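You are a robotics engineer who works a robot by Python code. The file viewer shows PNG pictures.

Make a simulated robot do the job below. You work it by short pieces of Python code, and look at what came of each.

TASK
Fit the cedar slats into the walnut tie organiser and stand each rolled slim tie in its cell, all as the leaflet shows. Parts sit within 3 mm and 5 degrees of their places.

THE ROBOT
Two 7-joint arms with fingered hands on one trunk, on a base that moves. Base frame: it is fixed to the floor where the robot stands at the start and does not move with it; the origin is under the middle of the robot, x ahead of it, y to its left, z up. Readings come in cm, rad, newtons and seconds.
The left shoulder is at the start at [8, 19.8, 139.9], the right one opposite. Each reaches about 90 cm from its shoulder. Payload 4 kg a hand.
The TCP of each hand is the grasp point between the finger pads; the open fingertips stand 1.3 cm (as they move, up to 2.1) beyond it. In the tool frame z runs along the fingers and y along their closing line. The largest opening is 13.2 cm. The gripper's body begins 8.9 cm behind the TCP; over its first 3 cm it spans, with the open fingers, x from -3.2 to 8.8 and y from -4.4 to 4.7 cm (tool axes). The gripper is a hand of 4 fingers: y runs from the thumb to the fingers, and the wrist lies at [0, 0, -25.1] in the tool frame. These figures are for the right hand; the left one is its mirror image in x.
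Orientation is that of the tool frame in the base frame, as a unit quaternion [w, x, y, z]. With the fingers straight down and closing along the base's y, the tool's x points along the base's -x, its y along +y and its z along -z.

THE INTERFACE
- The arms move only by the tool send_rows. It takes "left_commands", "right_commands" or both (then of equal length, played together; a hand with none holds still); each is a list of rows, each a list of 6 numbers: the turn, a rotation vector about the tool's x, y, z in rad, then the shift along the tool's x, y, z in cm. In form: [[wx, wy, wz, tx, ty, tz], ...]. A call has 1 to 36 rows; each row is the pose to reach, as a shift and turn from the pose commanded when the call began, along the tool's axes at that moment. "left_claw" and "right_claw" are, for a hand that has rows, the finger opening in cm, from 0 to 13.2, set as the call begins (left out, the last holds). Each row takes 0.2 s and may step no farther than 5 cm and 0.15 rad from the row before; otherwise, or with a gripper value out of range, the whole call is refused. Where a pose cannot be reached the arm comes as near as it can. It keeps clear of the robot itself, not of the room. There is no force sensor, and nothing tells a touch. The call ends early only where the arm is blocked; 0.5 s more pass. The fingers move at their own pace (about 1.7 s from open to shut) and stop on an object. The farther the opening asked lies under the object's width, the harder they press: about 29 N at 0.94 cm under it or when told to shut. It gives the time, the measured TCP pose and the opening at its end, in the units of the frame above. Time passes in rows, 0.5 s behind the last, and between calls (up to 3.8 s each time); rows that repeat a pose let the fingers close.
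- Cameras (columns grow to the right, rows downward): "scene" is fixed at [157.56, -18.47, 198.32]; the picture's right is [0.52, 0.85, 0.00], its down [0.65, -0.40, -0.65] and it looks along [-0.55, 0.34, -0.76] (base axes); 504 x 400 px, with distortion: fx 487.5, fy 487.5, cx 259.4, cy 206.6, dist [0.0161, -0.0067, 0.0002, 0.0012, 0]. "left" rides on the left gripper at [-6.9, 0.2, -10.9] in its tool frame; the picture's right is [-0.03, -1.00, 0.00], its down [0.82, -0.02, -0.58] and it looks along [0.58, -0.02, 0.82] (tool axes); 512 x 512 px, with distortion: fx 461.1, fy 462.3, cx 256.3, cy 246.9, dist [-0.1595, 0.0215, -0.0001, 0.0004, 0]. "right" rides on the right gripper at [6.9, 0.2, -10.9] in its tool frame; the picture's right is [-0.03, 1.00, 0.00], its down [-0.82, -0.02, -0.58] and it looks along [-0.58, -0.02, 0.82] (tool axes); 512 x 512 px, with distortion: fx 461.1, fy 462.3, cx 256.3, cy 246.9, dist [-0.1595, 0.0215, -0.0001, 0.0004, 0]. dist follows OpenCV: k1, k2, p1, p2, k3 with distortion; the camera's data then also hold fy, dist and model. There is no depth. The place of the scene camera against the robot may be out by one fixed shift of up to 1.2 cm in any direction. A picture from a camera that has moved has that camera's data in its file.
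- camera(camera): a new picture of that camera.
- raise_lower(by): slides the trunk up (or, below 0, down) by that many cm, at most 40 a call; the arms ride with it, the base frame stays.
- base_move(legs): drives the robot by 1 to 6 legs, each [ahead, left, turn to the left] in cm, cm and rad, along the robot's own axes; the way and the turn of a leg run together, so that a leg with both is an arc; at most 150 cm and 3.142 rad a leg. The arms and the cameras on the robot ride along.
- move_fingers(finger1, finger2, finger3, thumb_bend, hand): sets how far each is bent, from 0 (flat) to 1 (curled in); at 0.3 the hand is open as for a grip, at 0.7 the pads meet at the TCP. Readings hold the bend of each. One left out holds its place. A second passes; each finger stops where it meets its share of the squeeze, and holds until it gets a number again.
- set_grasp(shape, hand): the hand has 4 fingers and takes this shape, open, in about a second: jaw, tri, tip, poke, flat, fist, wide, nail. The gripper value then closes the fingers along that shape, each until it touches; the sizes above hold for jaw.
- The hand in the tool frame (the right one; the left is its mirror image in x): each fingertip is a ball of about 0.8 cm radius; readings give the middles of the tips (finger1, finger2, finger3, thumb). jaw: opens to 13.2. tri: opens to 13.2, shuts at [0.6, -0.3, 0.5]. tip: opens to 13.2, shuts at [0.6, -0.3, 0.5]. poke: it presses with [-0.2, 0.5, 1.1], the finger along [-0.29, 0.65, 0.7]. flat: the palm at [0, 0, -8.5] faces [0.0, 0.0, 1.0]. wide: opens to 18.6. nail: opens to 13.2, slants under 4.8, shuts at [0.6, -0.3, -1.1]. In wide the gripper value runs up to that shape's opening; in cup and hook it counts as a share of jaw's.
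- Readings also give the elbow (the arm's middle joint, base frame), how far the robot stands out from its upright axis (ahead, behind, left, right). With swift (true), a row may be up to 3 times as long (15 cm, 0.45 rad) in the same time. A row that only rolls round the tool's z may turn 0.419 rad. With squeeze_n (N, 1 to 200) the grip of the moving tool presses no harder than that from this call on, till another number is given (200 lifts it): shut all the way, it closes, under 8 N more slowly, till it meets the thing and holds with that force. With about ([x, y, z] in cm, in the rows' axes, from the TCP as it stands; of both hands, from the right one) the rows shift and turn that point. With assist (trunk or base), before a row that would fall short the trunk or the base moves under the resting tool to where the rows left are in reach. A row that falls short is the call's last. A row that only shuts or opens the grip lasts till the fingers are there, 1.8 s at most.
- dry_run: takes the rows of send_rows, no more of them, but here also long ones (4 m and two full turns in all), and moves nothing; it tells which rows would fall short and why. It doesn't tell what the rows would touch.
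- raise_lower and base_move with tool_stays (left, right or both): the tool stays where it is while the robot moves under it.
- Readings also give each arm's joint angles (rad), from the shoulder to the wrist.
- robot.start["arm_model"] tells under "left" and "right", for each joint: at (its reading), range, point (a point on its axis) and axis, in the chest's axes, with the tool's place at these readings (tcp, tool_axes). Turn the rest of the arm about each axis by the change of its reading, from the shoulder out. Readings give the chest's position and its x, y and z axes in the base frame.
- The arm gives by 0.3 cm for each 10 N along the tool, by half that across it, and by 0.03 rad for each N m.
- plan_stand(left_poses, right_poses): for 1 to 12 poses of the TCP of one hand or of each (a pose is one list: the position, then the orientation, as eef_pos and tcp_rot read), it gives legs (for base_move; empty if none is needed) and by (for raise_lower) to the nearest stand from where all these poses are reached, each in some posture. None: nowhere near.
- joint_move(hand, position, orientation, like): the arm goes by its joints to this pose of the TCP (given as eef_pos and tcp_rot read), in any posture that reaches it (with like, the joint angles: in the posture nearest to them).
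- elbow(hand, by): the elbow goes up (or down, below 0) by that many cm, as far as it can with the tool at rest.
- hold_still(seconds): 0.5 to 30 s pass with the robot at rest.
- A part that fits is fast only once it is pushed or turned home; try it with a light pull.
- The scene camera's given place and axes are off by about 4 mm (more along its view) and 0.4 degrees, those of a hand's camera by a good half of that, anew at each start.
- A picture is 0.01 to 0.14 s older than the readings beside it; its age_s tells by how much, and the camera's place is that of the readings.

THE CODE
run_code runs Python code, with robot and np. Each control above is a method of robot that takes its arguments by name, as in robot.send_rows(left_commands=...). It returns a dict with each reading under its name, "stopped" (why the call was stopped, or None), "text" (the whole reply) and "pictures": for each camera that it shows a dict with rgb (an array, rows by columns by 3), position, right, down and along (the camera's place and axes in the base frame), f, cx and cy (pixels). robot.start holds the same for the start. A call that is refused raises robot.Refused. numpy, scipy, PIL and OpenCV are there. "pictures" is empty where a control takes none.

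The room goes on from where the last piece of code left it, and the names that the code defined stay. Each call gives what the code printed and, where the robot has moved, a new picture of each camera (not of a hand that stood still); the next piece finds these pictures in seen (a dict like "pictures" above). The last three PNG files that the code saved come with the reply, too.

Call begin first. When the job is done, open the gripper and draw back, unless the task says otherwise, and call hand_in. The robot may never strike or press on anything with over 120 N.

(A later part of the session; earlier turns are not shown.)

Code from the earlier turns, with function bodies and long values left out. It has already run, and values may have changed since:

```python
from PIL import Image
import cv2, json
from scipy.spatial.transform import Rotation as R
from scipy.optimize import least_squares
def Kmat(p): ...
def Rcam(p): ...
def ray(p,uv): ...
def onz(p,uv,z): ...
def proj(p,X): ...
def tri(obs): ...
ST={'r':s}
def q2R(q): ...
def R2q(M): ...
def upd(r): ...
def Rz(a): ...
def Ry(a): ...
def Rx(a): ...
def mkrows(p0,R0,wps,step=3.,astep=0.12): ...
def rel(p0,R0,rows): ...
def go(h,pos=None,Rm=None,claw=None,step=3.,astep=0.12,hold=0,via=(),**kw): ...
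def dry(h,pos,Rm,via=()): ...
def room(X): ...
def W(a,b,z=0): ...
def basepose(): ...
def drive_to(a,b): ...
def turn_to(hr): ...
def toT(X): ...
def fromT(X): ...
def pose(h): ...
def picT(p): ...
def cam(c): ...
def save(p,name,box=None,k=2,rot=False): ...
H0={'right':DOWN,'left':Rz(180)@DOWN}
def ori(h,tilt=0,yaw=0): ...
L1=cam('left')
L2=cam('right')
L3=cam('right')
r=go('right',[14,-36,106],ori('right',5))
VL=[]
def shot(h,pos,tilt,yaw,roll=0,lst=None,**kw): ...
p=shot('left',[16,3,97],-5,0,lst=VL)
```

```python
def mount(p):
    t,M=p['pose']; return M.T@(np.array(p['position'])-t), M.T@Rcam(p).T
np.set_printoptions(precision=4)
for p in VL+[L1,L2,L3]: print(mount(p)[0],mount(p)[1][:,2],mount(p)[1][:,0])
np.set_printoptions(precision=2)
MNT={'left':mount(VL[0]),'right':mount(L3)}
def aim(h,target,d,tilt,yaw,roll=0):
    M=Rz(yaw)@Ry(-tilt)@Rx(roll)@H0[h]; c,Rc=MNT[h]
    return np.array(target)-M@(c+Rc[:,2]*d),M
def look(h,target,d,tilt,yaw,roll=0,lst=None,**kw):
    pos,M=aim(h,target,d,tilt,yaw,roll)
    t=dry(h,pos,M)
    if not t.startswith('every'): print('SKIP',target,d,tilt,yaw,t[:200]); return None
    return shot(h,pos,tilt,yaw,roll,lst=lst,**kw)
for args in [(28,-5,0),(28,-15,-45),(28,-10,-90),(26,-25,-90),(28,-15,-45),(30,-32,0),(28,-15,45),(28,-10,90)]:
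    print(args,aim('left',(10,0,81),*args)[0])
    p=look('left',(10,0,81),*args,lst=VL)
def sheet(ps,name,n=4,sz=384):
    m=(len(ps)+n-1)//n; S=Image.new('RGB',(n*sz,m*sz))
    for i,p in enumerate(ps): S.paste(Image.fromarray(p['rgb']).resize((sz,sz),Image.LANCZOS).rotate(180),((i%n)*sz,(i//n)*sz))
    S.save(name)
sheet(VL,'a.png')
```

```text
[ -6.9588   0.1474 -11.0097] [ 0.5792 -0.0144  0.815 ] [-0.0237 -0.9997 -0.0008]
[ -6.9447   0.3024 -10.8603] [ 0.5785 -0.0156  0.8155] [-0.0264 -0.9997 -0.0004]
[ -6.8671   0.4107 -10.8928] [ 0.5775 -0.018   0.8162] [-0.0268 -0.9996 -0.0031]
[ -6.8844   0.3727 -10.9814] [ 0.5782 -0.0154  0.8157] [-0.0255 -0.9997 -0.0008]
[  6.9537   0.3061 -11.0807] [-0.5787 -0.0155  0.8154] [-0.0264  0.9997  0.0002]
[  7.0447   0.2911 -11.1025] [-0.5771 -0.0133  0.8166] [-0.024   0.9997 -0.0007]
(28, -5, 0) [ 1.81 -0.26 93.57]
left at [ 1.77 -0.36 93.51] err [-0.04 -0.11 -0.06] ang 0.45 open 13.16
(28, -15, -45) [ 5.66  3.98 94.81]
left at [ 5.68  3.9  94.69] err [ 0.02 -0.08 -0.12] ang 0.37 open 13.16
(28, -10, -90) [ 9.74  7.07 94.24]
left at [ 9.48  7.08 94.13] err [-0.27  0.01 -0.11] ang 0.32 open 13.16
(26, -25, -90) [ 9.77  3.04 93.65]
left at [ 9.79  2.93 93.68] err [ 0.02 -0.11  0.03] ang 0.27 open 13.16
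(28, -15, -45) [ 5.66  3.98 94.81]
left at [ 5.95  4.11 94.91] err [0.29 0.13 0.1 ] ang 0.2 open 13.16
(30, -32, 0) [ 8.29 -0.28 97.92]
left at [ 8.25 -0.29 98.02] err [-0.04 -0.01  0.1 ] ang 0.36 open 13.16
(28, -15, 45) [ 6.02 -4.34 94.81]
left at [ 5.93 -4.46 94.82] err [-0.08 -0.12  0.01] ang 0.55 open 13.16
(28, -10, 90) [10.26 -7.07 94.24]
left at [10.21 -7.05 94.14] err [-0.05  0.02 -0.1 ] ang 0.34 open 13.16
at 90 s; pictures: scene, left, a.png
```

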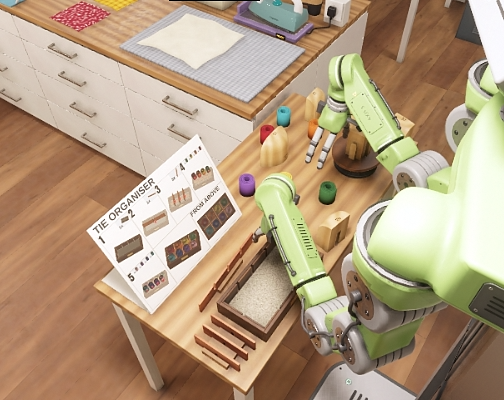

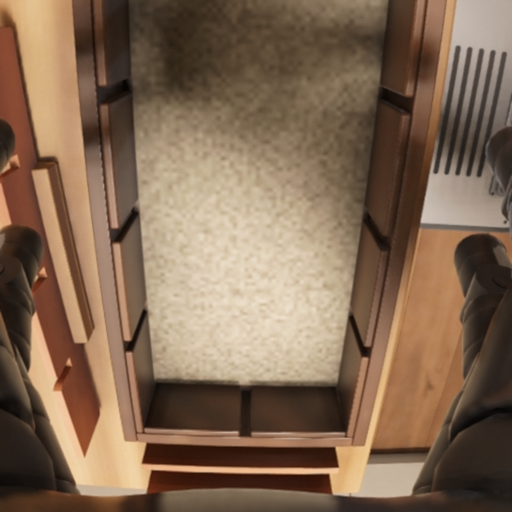

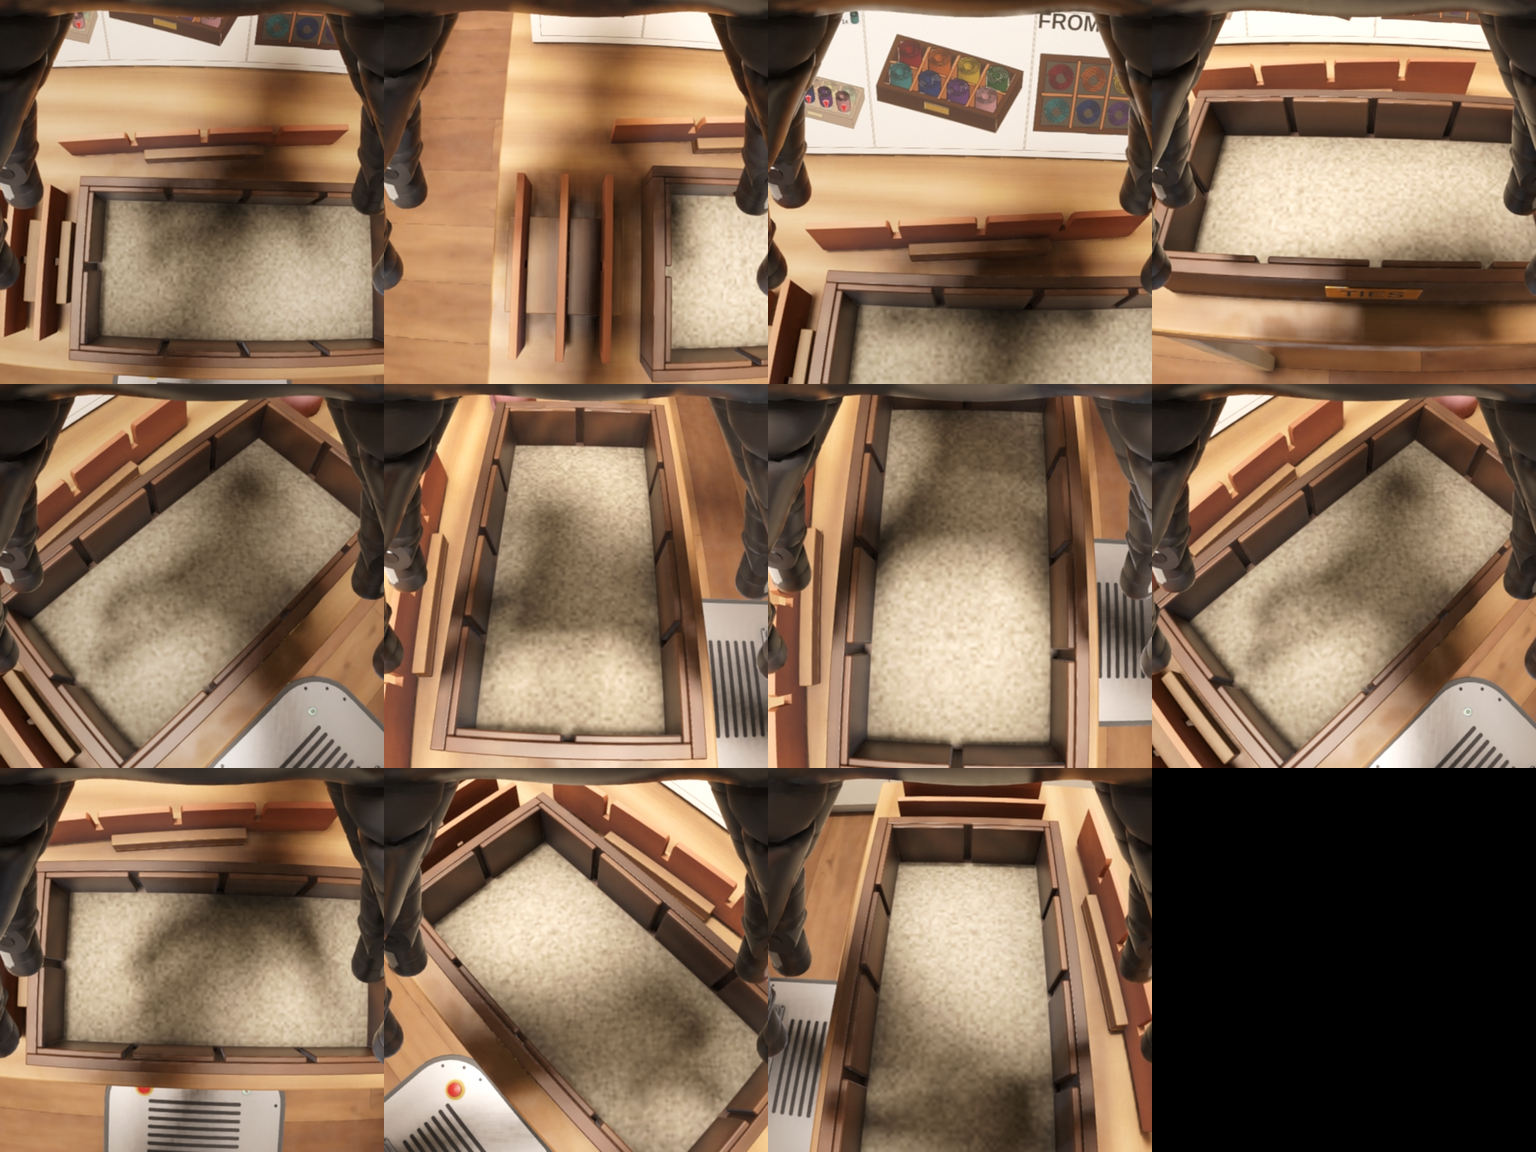

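```python
rr=robot.camera(camera='left'); print([k for k in rr.keys()]); print(rr.get('left_eef_pos'),ST['r']['left_eef_pos'],rr['pictures']['left']['position'],ST['r']['pictures'].get('left',{}).get('position'))
def rect(p,z,x0,x1,y0,y1,res=0.05,gray=False):
    xs=np.arange(x1,x0,-res);ys=np.arange(y1,y0,-res)
    Xg,Yg=np.meshgrid(xs,ys,indexing='ij')
    uv=proj(p,np.c_[Xg.ravel(),Yg.ravel(),np.full(Xg.size,z)]).astype(np.float32)
    im=p['rgb']
    return cv2.remap(im,uv[:,0].reshape(Xg.shape),uv[:,1].reshape(Xg.shape),cv2.INTER_CUBIC)
ims=[rect(p,80.7,0,24,-17,17,0.07) for p in VL]
h,w=ims[0].shape[:2]
S=Image.new('RGB',(w*3,h*4))
for i,im in enumerate(ims): S.paste(Image.fromarray(im),((i%3)*w,(i//3)*h))
S.save('a.png')
```

```text
['stopped', 'text', 'taken', 'pictures']
None [97.15, 27.27, 94.14] [ 94.9   31.71 106.2 ] None
at 90 s; pictures: a.png
```

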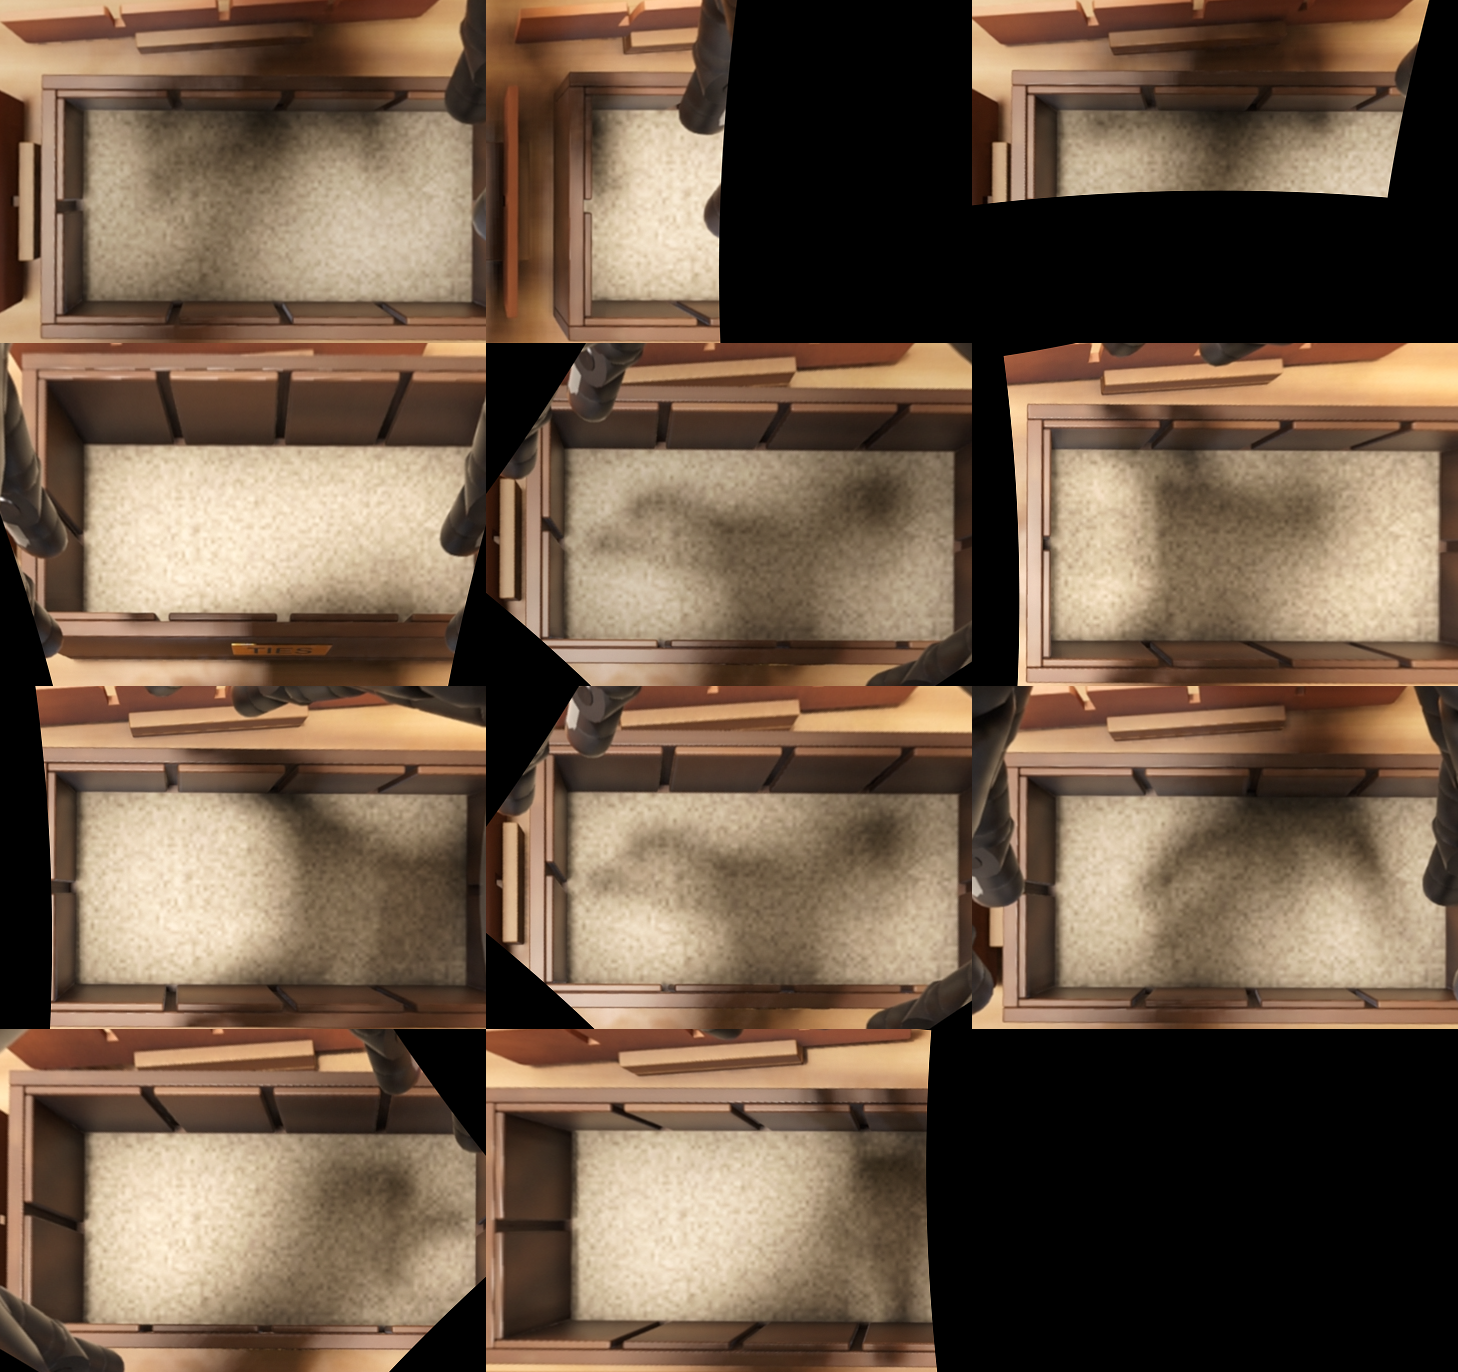

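```python
r=go('left',[14,28,104],ori('left',0),via=[(np.array([12,5,102]),ori('left',-5,45))])
VR=[]
for args in [(28,-5,0),(30,-30,0),(28,-15,45),(28,-10,90),(26,-25,90),(31,-20,20),(28,-15,-45),(28,-10,-90)]:
    p=look('right',(10,-3,81),*args,lst=VR)
    if p: print(p['q'])
sheet(VR,'a.png')
```

```text
left at [ 14.19  28.22 103.81] err [ 0.19  0.22 -0.19] ang 0.48 open 13.16
right at [ 2.27 -3.24 93.4 ] err [ 0.33 -0.32 -0.11] ang 0.65 open 13.19
[-0.567, -0.482, 0.883, 1.464, 2.185, 2.513, 1.14]
right at [ 7.77 -2.86 97.9 ] err [-0.03  0.03  0.17] ang 0.41 open 13.19
[-0.391, -0.038, 1.264, 0.354, 2.039, 2.882, 0.677]
right at [ 5.83 -6.75 94.59] err [-0.04  0.27 -0.13] ang 0.19 open 13.19
[-0.504, -0.504, 1.415, 0.745, 2.114, 2.449, 0.307]
right at [  9.76 -10.03  94.  ] err [-0.16 -0.09 -0.17] ang 0.08 open 13.19
[-0.424, -0.609, 1.456, 0.808, 2.243, 2.133, -0.351]
right at [10.06 -5.9  93.78] err [0.11 0.04 0.24] ang 0.31 open 13.19
[-0.656, -0.325, 1.351, 0.532, 1.96, 2.272, -0.223]
right at [ 4.92 -4.81 98.08] err [-0.03 -0.1   0.02] ang 0.52 open 13.19
[-0.48, -0.391, 1.426, 0.674, 1.908, 2.843, 0.408]
right at [ 6.02  1.19 94.68] err [ 0.03  0.06 -0.04] ang 0.38 open 13.19
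[-0.471, -0.094, 0.475, 1.569, 2.255, 2.714, 1.761]
right at [ 9.94  3.86 94.18] err [-0.14 -0.07  0.01] ang 0.19 open 13.19
[-0.546, 0.056, 0.229, 1.689, 2.384, 2.409, 2.805]
at 112 s; pictures: scene, right, left, a.png
```

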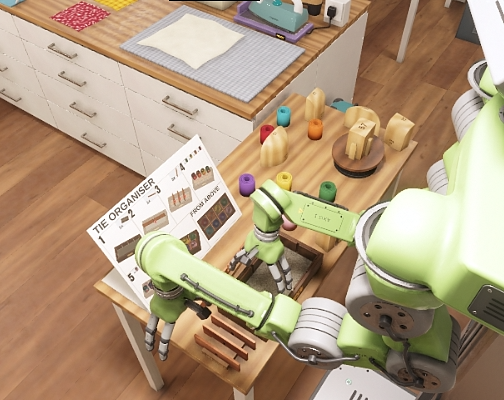

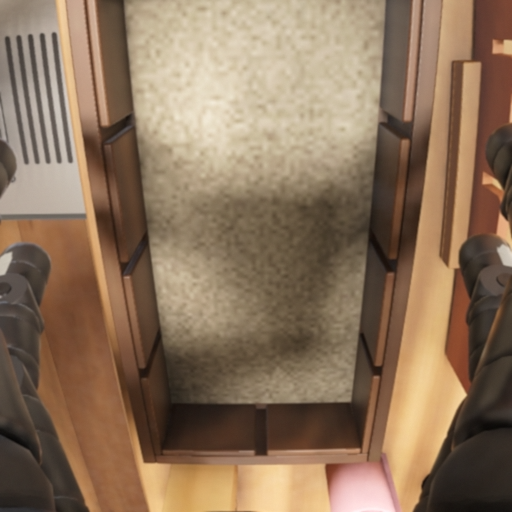

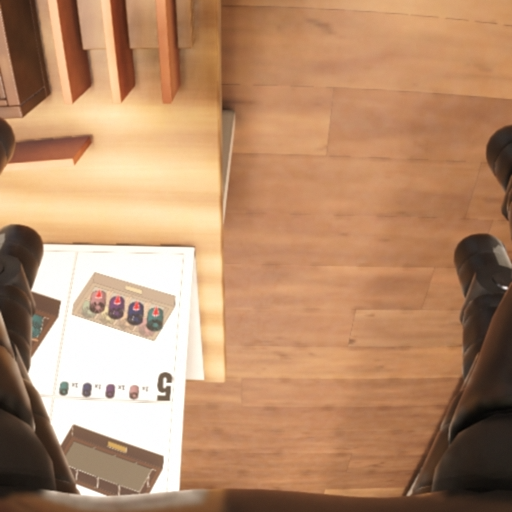

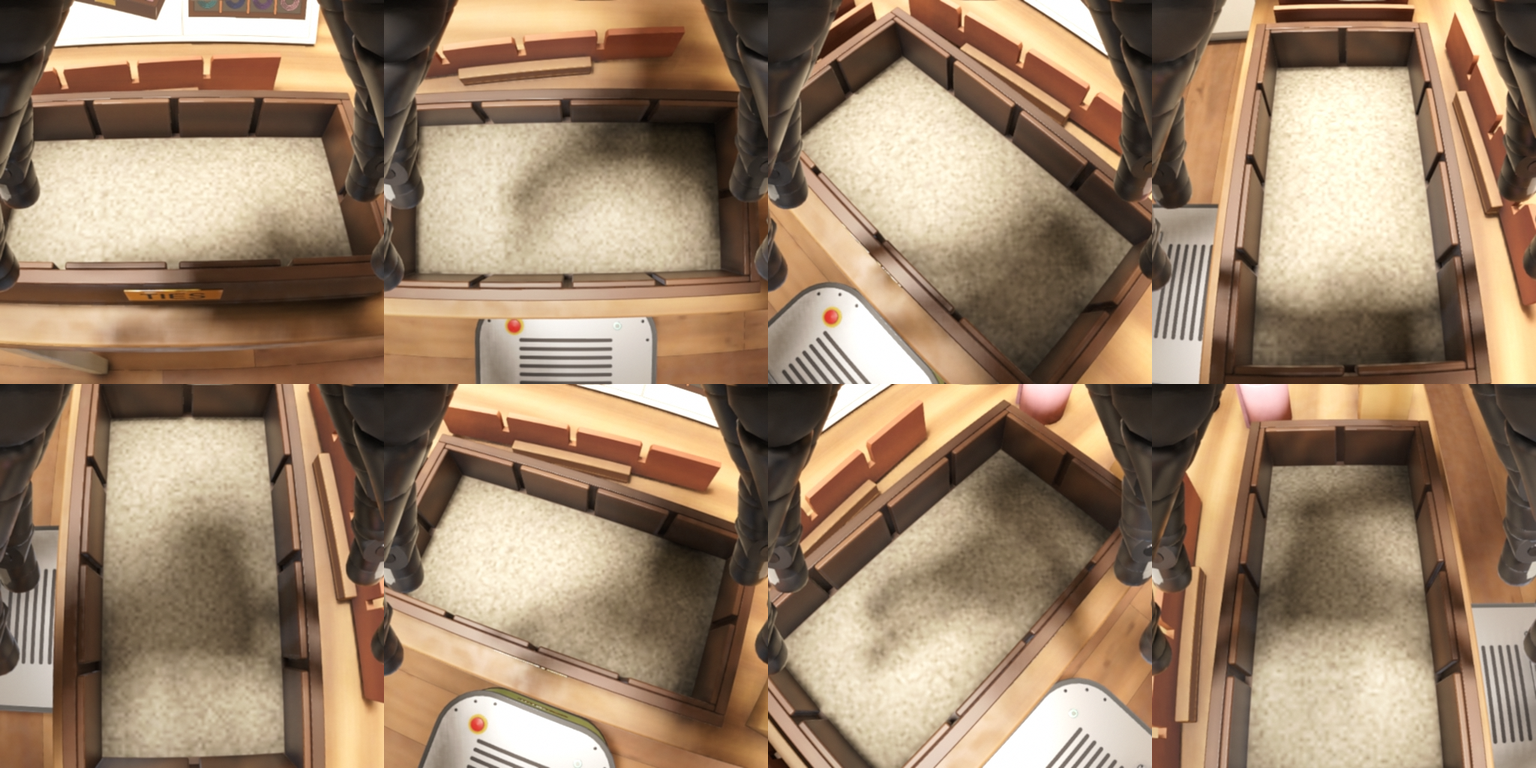

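```python
from scipy.sparse import lil_matrix
RES=0.04; FX0,FX1,FY0,FY1=1.,18.,-18.,13.
def hp(im):
    g=np.log(im.astype(np.float32).mean(2)+8)
    return cv2.GaussianBlur(g,(0,0),1.0)-cv2.GaussianBlur(g,(0,0),6)
def ij2xy(i,j): return FX1-i*RES, FY1-j*RES
def match(ref,img,i,j,hw=20,sr=35):
    T=ref[i-hw:i+hw+1,j-hw:j+hw+1]
    i0,j0=max(0,i-hw-sr),max(0,j-hw-sr)
    Sx=img[i0:i+hw+sr+1,j0:j+hw+sr+1]
    if Sx.std()<1e-5: return None
    c=cv2.matchTemplate(Sx,T,cv2.TM_CCOEFF_NORMED)
    a,b=np.unravel_index(np.argmax(c),c.shape)
    if a in(0,c.shape[0]-1) or b in(0,c.shape[1]-1): return None
    da=0.5*(c[a-1,b]-c[a+1,b])/(c[a-1,b]-2*c[a,b]+c[a+1,b]);db=0.5*(c[a,b-1]-c[a,b+1])/(c[a,b-1]-2*c[a,b]+c[a,b+1])
    return i0+a+da+hw,j0+b+db+hw,c[a,b]
VV=VL+VR
ZF=80.7
ref=hp(rect(VL[8],ZF,FX0,FX1,FY0,FY1,RES))
grid=[(int(round((FX1-x)/RES)),int(round((FY1-y)/RES))) for x in np.arange(4.2,15.3,1.55) for y in np.arange(-14.8,10.2,1.65)]
OBS=[]
for vi,p in enumerate(VV):
    im=hp(rect(p,ZF,FX0,FX1,FY0,FY1,RES));n=0;d=[]
    for k,(i,j) in enumerate(grid):
        m=match(ref,im,i,j)
        if m and m[2]>0.6:
            x,y=ij2xy(m[0],m[1]);uv=proj(p,[x,y,ZF])[0]
            if 5<uv[0]<507 and 5<uv[1]<507: OBS.append((vi,k,*uv));n+=1;d.append(((i-m[0])*RES,(j-m[1])*RES,m[2]))
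    print(vi,n,np.median(d,0) if d else None)
OBS=np.array(OBS)
```

```text
0 124 [0.   0.06 0.97]
1 32 [ 0.03 -0.37  0.97]
2 40 [-0.01 -0.02  0.95]
3 109 [ 0.52 -0.02  0.96]
4 124 [0.24 0.38 0.96]
5 125 [0.24 0.44 0.97]
6 123 [0.22 0.5  0.97]
7 123 [0.21 0.13 0.97]
8 128 [-0. -0.  1.]
9 120 [ 0.4  -0.08  0.97]
10 112 [ 0.62 -0.07  0.96]
11 102 [0.62 0.3  0.97]
12 123 [0.29 0.3  0.97]
13 124 [0.67 0.42 0.97]
14 123 [0.52 0.64 0.96]
15 123 [0.64 0.58 0.97]
16 124 [0.52 0.4  0.97]
17 123 [0.37 0.26 0.97]
18 123 [0.06 0.3  0.97]
at 112 s; pictures: none, as the robot has not moved
```

```python
def adj(p,d):
    # d: 6-vector in camera axes: shift (cm), rotvec (rad)
    Rc=Rcam(p).T; q=dict(p)
    q['position']=np.array(p['position'])+Rc@d[:3]
    Rn=Rc@R.from_rotvec(d[3:]).as_matrix(); q['right'],q['down'],q['along']=Rn.T
    return q
nv=len(VV);npt=len(grid)
P0xy=np.array([ij2xy(i,j) for i,j in grid])
def unpack(x): return x[:6],x[6:12],x[12],x[13:13+6*nv].reshape(nv,6),x[13+6*nv:].reshape(npt,2)
def res(x):
    ml,mr,z,dv,pt=unpack(x);out=[]
    for vi,p in enumerate(VV):
        o=OBS[OBS[:,0]==vi];q=adj(adj(p,ml if p['hand']=='left' else mr),dv[vi])
        X=np.c_[pt[o[:,1].astype(int)],np.full(len(o),z)]
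        out.append(((proj(q,X)-o[:,2:])/0.3).ravel())
    out.append((dv/np.array([.08,.08,.08,.002,.002,.002])).ravel())
    out.append(ml/np.array([.3,.3,.3,.005,.005,.005]));out.append(mr/np.array([.3,.3,.3,.005,.005,.005]))
    return np.concatenate(out)
x0=np.r_[np.zeros(12),ZF,np.zeros(6*nv),P0xy.ravel()]
import time;t0=time.time()
sol=least_squares(res,x0,loss='soft_l1',f_scale=2,x_scale='jac',max_nfev=15)
print(time.time()-t0,sol.cost)
ml,mr,zf,dv,pt=unpack(sol.x)
np.set_printoptions(precision=3)
print(ml[:3],np.degrees(ml[3:]),mr[:3],np.degrees(mr[3:]),zf)
print(np.c_[dv[:,:3],np.degrees(dv[:,3:])])
rs=res(sol.x)[:2*len(OBS)]*0.3;print('rms px',np.sqrt((rs**2).mean()),np.median(abs(rs)))
np.set_printoptions(precision=2)
```

```text
25.30760169029236 5563.318116695775
[-0.001  0.006  0.006] [-0.009 -0.002 -0.013] [ 0.    -0.021 -0.049] [ 0.038  0.001 -0.081] 80.69993624674782
[[-0.018  0.001 -0.049 -0.    -0.032 -0.024]
 [ 0.28  -0.004 -0.084  0.008  0.236  0.021]
 [ 0.009  0.004 -0.014 -0.004  0.015  0.022]
 [ 0.016 -0.253 -0.195  0.386  0.027  0.01 ]
 [-0.24   0.037  0.024 -0.074 -0.355 -0.068]
 [-0.132  0.212  0.11  -0.311 -0.218 -0.036]
 [-0.118  0.281  0.114 -0.382 -0.221 -0.076]
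 [-0.128 -0.03   0.035  0.057 -0.212  0.022]
 [ 0.003  0.     0.008 -0.001  0.005  0.025]
 [ 0.188 -0.107 -0.005  0.192  0.311  0.083]
 [ 0.382  0.032 -0.038 -0.073  0.477  0.1  ]
 [-0.173 -0.285 -0.129  0.382 -0.25  -0.15 ]
 [-0.156 -0.123  0.033  0.216 -0.255 -0.086]
 [ 0.072 -0.417 -0.177  0.49   0.154 -0.067]
 [ 0.281 -0.325 -0.211  0.409  0.396 -0.01 ]
 [ 0.386 -0.332 -0.053  0.409  0.474 -0.098]
 [-0.105 -0.307 -0.125  0.421 -0.162 -0.099]
 [-0.25  -0.011  0.045  0.022 -0.352 -0.114]
 [-0.019  0.186  0.221 -0.219 -0.035 -0.116]]
rms px 1.6457246180428562 0.13348778116059634
at 112 s; pictures: none, as the robot has not moved
```

```python
def solveBA(x,iters=8,sp=.08,sa=.002):
    n=len(x)
    for it in range(iters):
        ml,mr,z,dv,pt=unpack(x);Hs=np.zeros((n,n));g=np.zeros(n);allr=[]
        for vi,p in enumerate(VV):
            o=OBS[OBS[:,0]==vi];ids=o[:,1].astype(int);m=ml if p['hand']=='left' else mr;mo=0 if p['hand']=='left' else 6
            X=np.c_[pt[ids],np.full(len(o),z)]
            f=lambda m_,d_,X_:proj(adj(adj(p,m_),d_),X_)
            u0=f(m,dv[vi],X);r_=u0-o[:,2:];J=np.zeros((len(o),2,n));e=1e-5
            for k in range(6):
                dd=np.zeros(6);dd[k]=e
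                J[:,:,mo+k]=(f(m+dd,dv[vi],X)-u0)/e;J[:,:,13+6*vi+k]=(f(m,dv[vi]+dd,X)-u0)/e
            J[:,:,12]=(f(m,dv[vi],X+[0,0,e])-u0)/e
            for k in range(2):
                dd=np.zeros(3);dd[k]=e;J[np.arange(len(o)),:,13+6*nv+2*ids+k]=(f(m,dv[vi],X+dd)-u0)/e
            nr=np.linalg.norm(r_,axis=1);allr+=list(nr)
            c=max(0.4,6/2**it);w=1/(1+(nr/c)**2)/0.2
            Jw=(J*w[:,None,None]).reshape(-1,n);Hs+=Jw.T@Jw;g+=Jw.T@(r_*w[:,None]).ravel()
        pr=np.zeros(n);pr[:12]=np.tile([.3,.3,.3,.005,.005,.005],2)**-2.;pr[13:13+6*nv]=np.tile([sp]*3+[sa]*3,nv)**-2.
        Hs+=np.diag(pr+1e-6);g+=pr*x
        x=x-np.linalg.solve(Hs,g)
    print('median px',np.median(allr),'outl',(np.array(allr)>1).sum())
    return x,np.sqrt(np.diag(np.linalg.inv(Hs)))
xs,sd=solveBA(x0,10)
ml,mr,zf,dv,pt=unpack(xs)
np.set_printoptions(precision=3)
print(ml[:3],np.degrees(ml[3:]),mr[:3],np.degrees(mr[3:]),zf);print(sd[:13])
dw=np.array([np.r_[Rcam(p).T@d[:3],np.degrees(Rcam(p).T@d[3:])] for p,d in zip(VV,dv)])
print(dw,dw.std(0))
np.set_printoptions(precision=2)
```

```text
median px 0.0475491245014102 outl 33
[0.25  0.248 0.261] [-0.252 -0.054  0.093] [0.11  0.118 0.204] [ 0.053  0.081 -0.084] 81.3266670620344
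[0.034 0.048 0.125 0.001 0.001 0.002 0.038 0.052 0.125 0.001 0.001 0.002 0.121]
[[-0.    -0.024 -0.025 -0.004  0.057 -0.014]
 [ 0.    -0.008  0.081 -0.032 -0.007 -0.06 ]
 [-0.047  0.021  0.075 -0.022  0.034 -0.034]
 [-0.121  0.124 -0.033 -0.01   0.034 -0.004]
 [-0.088 -0.073 -0.014 -0.054  0.017  0.014]
 [-0.055 -0.03   0.032  0.096 -0.03  -0.008]
 [-0.086  0.094  0.015 -0.003 -0.097  0.086]
 [-0.038  0.132 -0.089  0.001  0.031 -0.069]
 [ 0.069  0.088 -0.007  0.029 -0.011 -0.037]
 [ 0.069  0.123 -0.104  0.042 -0.069  0.068]
 [ 0.033  0.177  0.044  0.158  0.001  0.017]
 [ 0.067 -0.038  0.007 -0.011  0.049  0.058]
 [ 0.045 -0.035 -0.069 -0.015 -0.09  -0.022]
 [-0.045 -0.053  0.032  0.023  0.012  0.028]
 [ 0.047 -0.047  0.023  0.016 -0.03  -0.014]
 [-0.07  -0.162  0.054  0.012 -0.01   0.05 ]
 [ 0.002 -0.102 -0.008 -0.025 -0.044  0.019]
 [ 0.043 -0.059  0.011  0.039  0.029 -0.053]
 [ 0.172 -0.13  -0.024  0.071 -0.078 -0.038]] [0.07  0.094 0.049 0.048 0.046 0.043]
at 112 s; pictures: none, as the robot has not moved
```

```python
MC={'left':ml.copy(),'right':mr.copy()};ZF=float(zf)
VA=[adj(adj(p,MC[p['hand']]),d) for p,d in zip(VV,dv)]
def sweep(views,zs,x0,x1,y0,y1,res=0.05):
    out=[]
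    for z in zs:
        G=[]
        for p in views:
            im=rect(p,z,x0,x1,y0,y1,res).astype(np.float32)
            if (im.sum(2)==0).mean()>0.02: continue
            g=np.log(im.mean(2)+8);g=cv2.GaussianBlur(g,(0,0),1)-cv2.GaussianBlur(g,(0,0),4);G.append((g-g.mean())/g.std())
        out.append((np.mean(G,0)**2).mean())
    return zs[int(np.argmax(out))],max(out),len(G)
zs=np.arange(83,87,0.05)
print(sweep(VA,zs,16,18,-10,5),sweep(VA,zs,1,3,-10,5),sweep(VA,zs,4,15,10.8,12.8),sweep(VA,zs,4,15,-17.5,-15.5))
ims=[rect(VA[i],85.0,0,27,-20,25,0.035) for i in (0,1,12)]
for n,im in zip('abc',ims): Image.fromarray(im).save(n+'.png')
```

```text
(np.float64(85.54999999999986), np.float32(0.65234935), 18) (np.float64(85.34999999999987), np.float32(0.37269506), 16) (np.float64(85.59999999999985), np.float32(0.58892167), 7) (np.float64(85.74999999999984), np.float32(0.5002466), 3)
at 112 s; pictures: a.png, b.png, c.png
```

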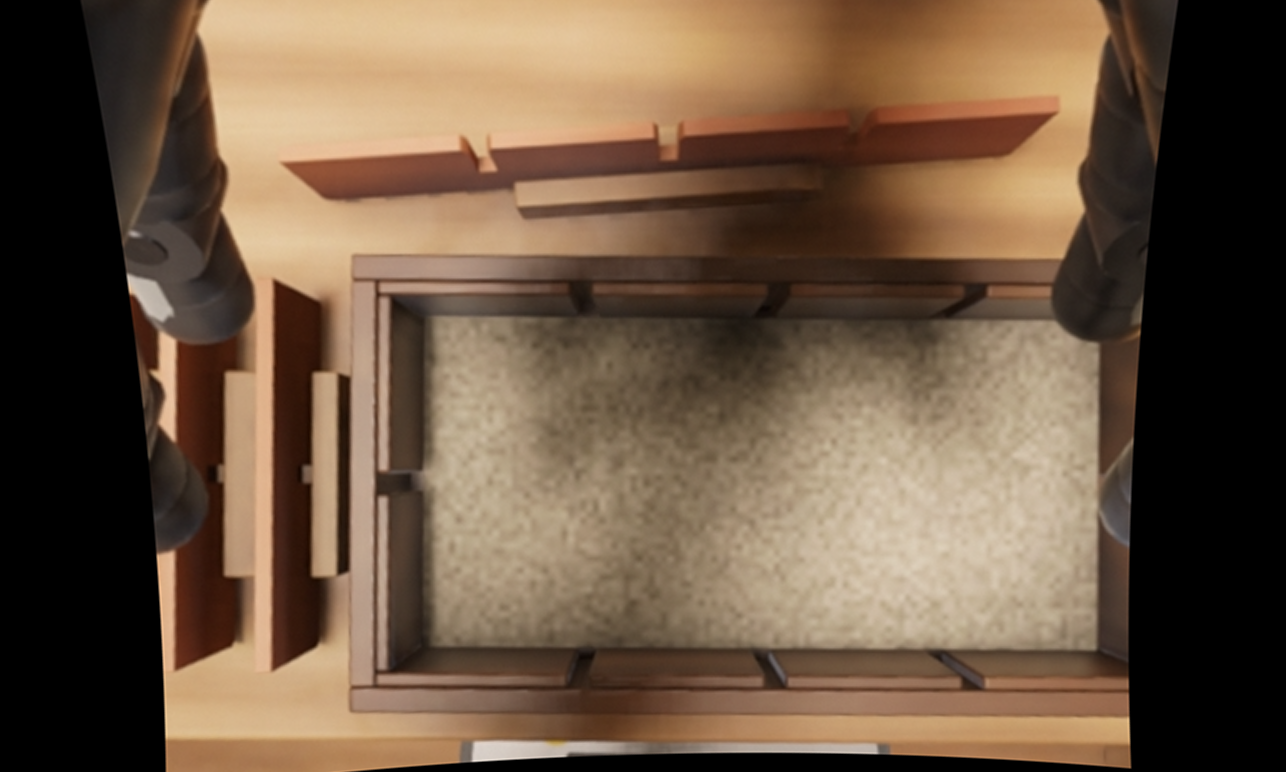

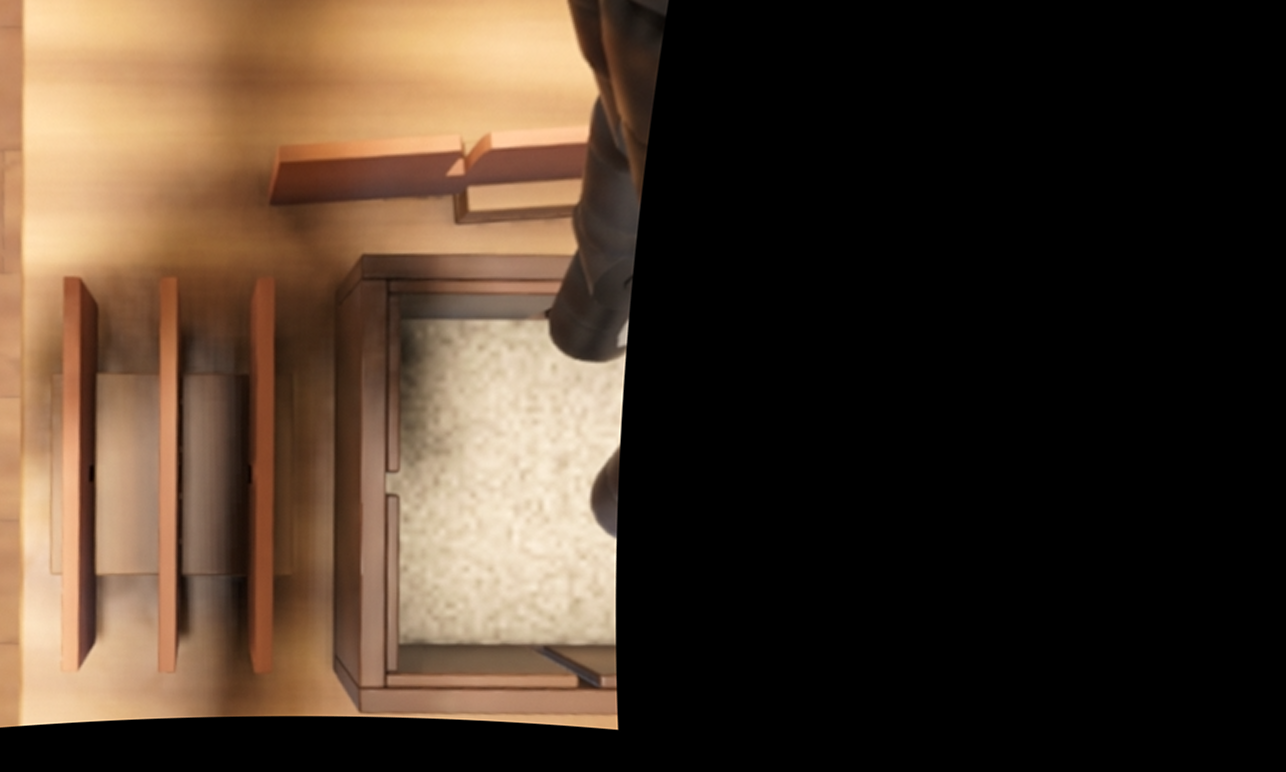

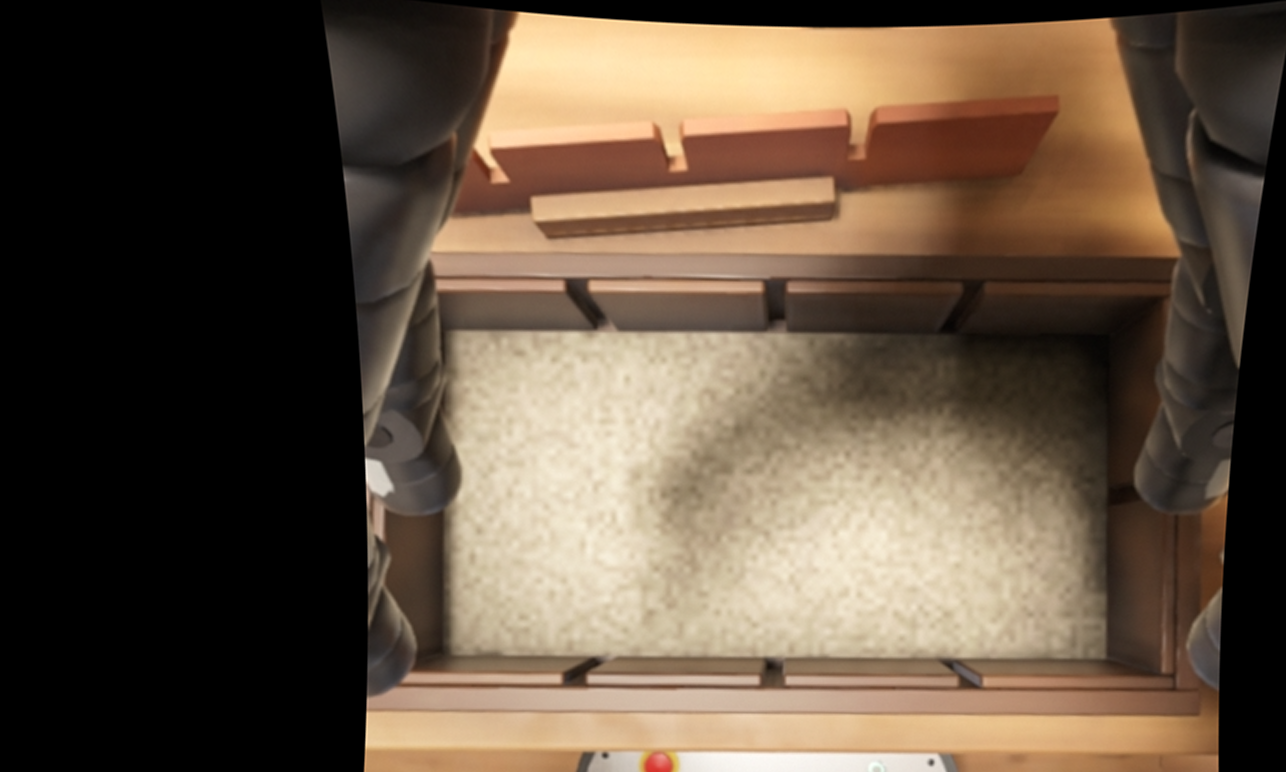

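```python
from PIL import ImageDraw
def composite(views,z,x0,x1,y0,y1,res):
    A=np.array([rect(p,z,x0,x1,y0,y1,res) for p in views]).astype(np.float32)
    A[A.sum(3)==0]=np.nan
    return np.nan_to_num(np.nanmedian(A,0)).astype(np.uint8)
def gridded(im,x1,y1,res,name,st=1,gain=1.0):
    I=Image.fromarray(np.clip(im*gain,0,255).astype(np.uint8));d=ImageDraw.Draw(I);h,w=im.shape[:2]
    for y in np.arange(np.floor(y1),y1-w*res,-st):
        j=(y1-y)/res;d.line([(j,0),(j,8)],fill=(0,255,255));d.text((j+2,8),'%g'%y,fill=(0,255,255))
    for x in np.arange(np.floor(x1),x1-h*res,-st):
        i=(x1-x)/res;d.line([(0,i),(8,i)],fill=(0,255,255));d.text((10,i-5),'%g'%x,fill=(0,255,255))
    I.save(name)
import warnings;warnings.filterwarnings('ignore')
gridded(composite(VA,85.55,1,19,-18,14,0.02),19,14,0.02,'a.png',gain=1.4)
print(sweep([VA[i] for i in (0,1,2,3)],zs,20.5,22.5,7.5,16),sweep([VA[i] for i in (0,2,3,8,11,12,16)],zs,21.8,24,-6,3))
```

```text
(np.float64(84.99999999999989), np.float32(0.6700662), 4) (np.float64(85.04999999999988), np.float32(0.8425996), 7)
at 112 s; pictures: a.png
```

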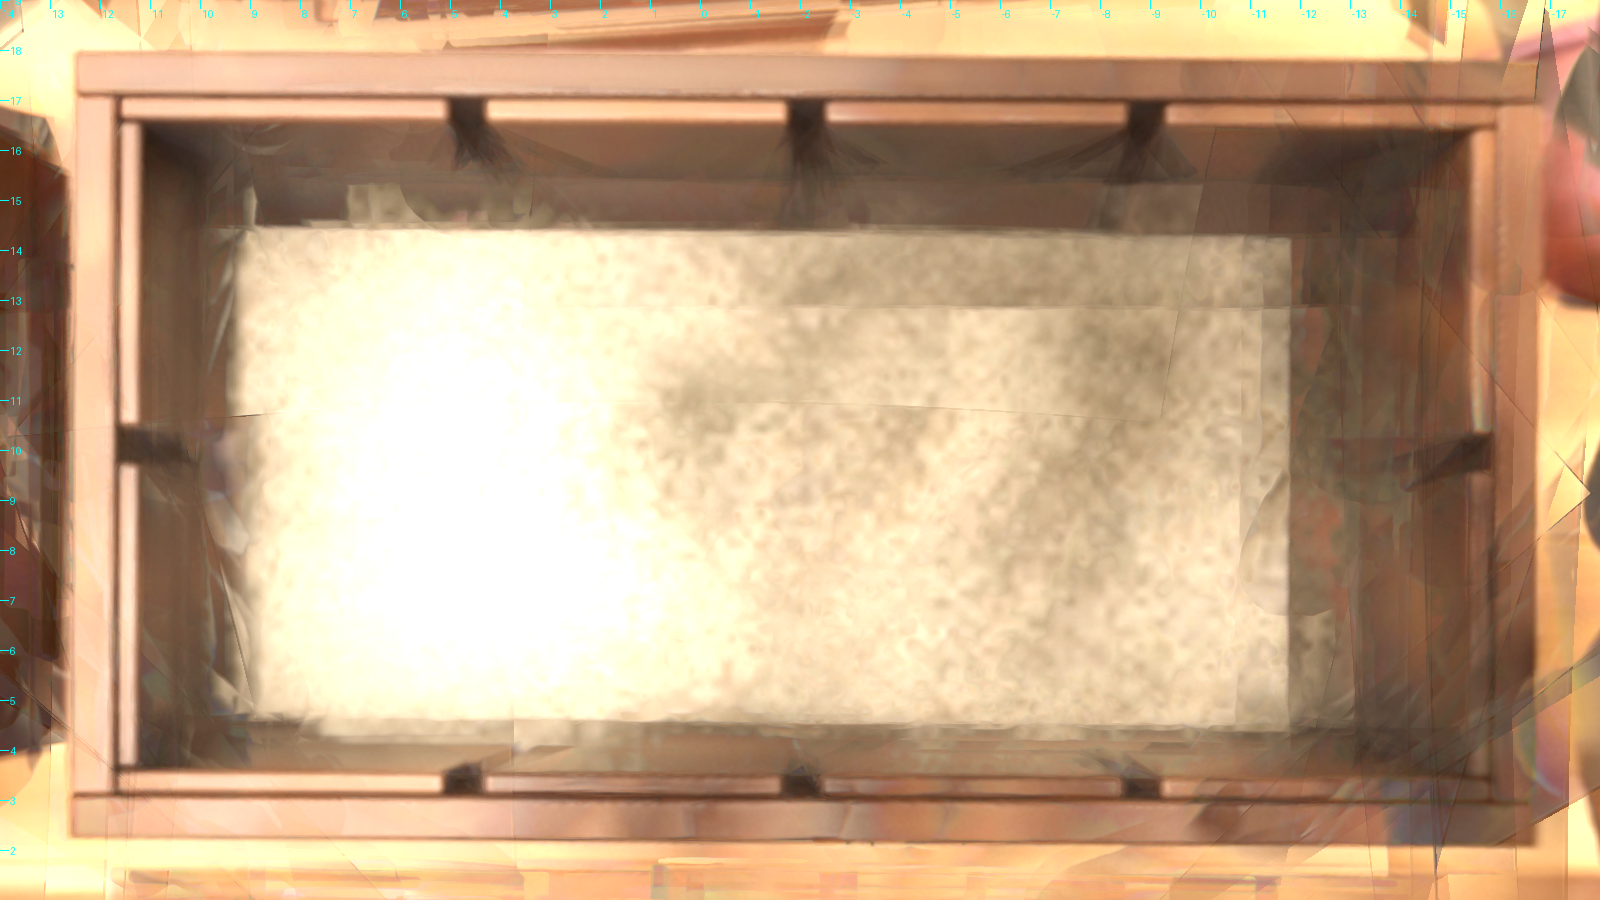

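```python
ims=[rect(VA[i],85.02,19,25,-13,16,0.02) for i in (0,2,12,1)]
gridded(np.vstack(ims),25,16,0.02,'a.png',gain=1.1)
ims=[rect(VA[i],85.02,2,19,13,24,0.02) for i in (0,1)]
gridded(np.hstack(ims),19,24,0.02,'b.png',gain=1.1)
```

```text
at 112 s; pictures: a.png, b.png
```

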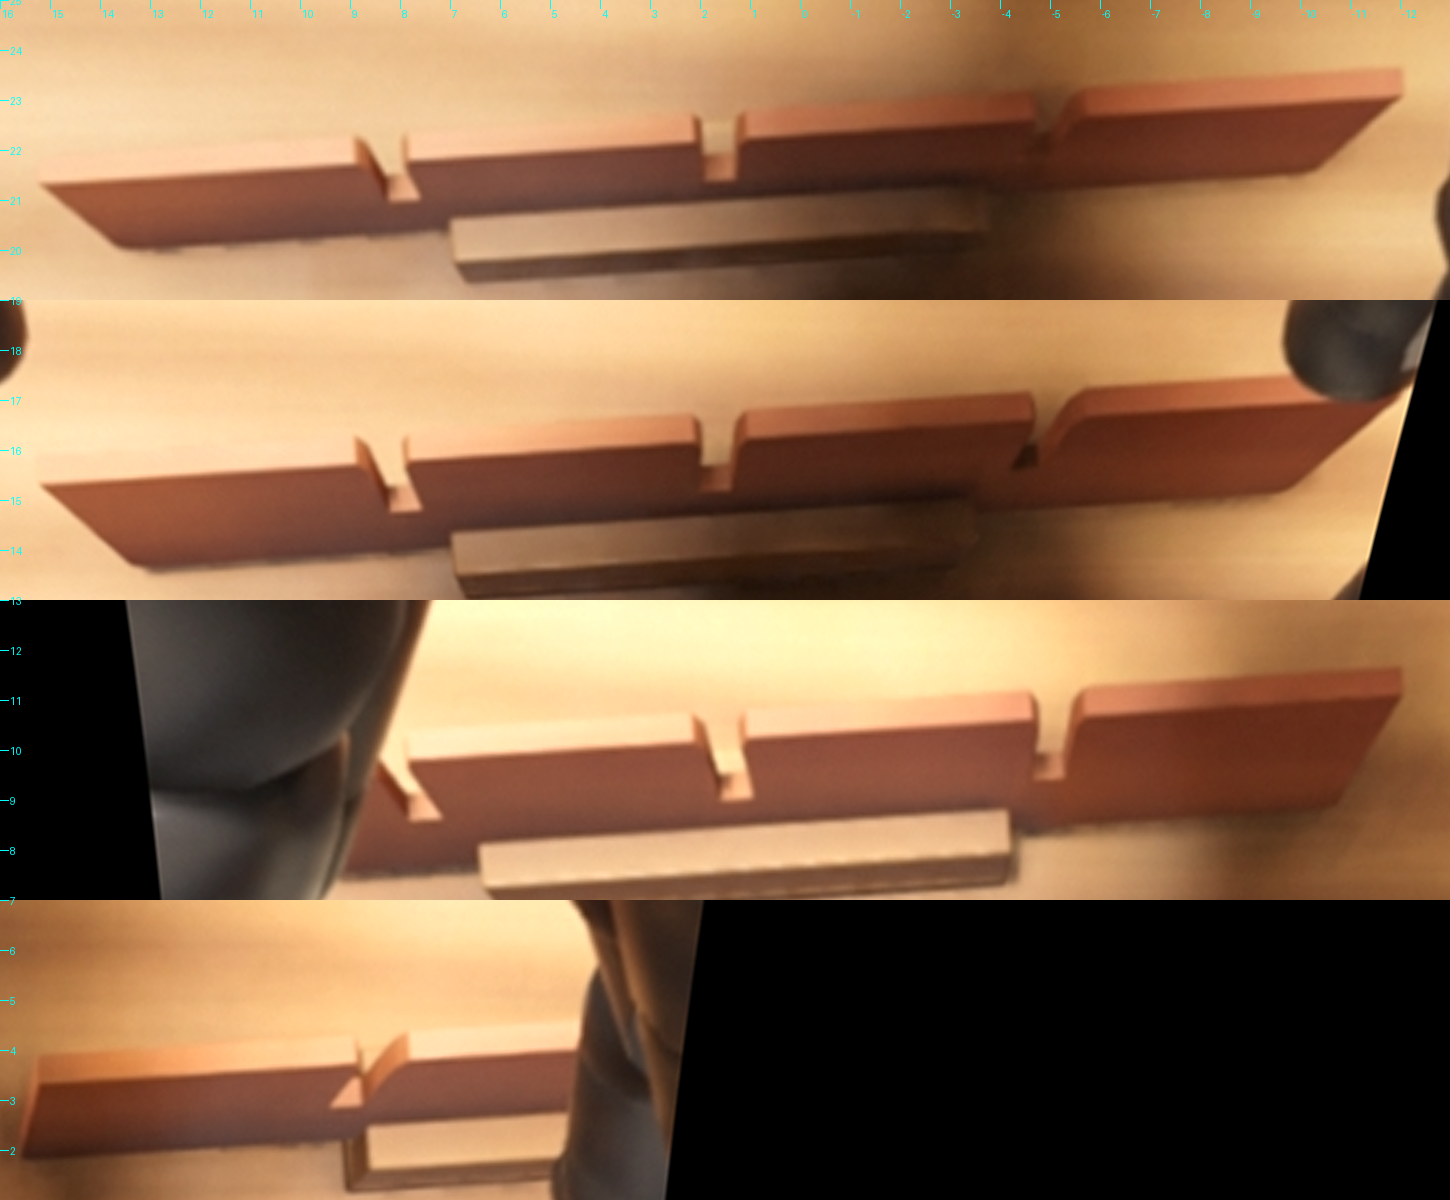

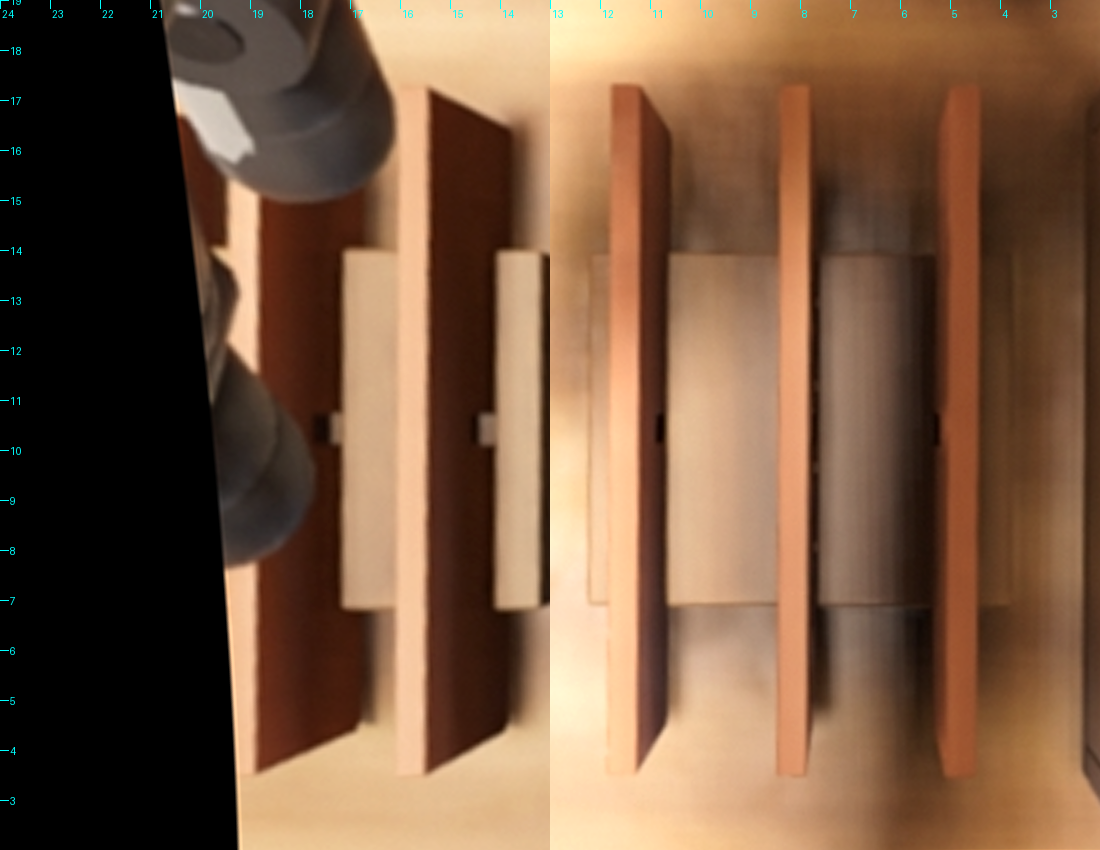

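```python
r=go('right',[12,-12,103],ori('right',0,0),via=[(np.array([10,0,102]),ori('right',-5,-80))])
r=go('left',[16,14,100],ori('left',0,-86),claw=1.6,hold=3)
print(r['left_fingertips'],r['left_bend'],r['left_joint angles'])
pos,M=aim('right',(16,14,102),28,35,85);print(pos,dry('right',pos,M))
```

```text
right at [ 12.02 -12.07 102.85] err [ 0.02 -0.07 -0.15] ang 0.21 open 13.19
left at [15.94 13.89 99.96] err [-0.06 -0.11 -0.04] ang 0.12 open 1.62
[[-1.82, 1.54, 0.44], [1.77, 1.6, 0.58], [1.73, -1.58, 0.49], [-1.83, -1.6, 0.5]] [0.65, 0.65, 0.65, 0.65] [-0.126, -0.464, 1.447, 0.853, 2.29, 2.316, -0.634]
[ 14.68  -0.15 106.41] every row is in reach
right fingertips at the last pose, as now bent (base frame): [[102.4, 22.5, 105.1], [103.4, 19.7, 107.2], [89.5, 14.9, 107.2], [88.5, 17.6, 105.1]]
at 119 s; pictures: scene, right, left
```

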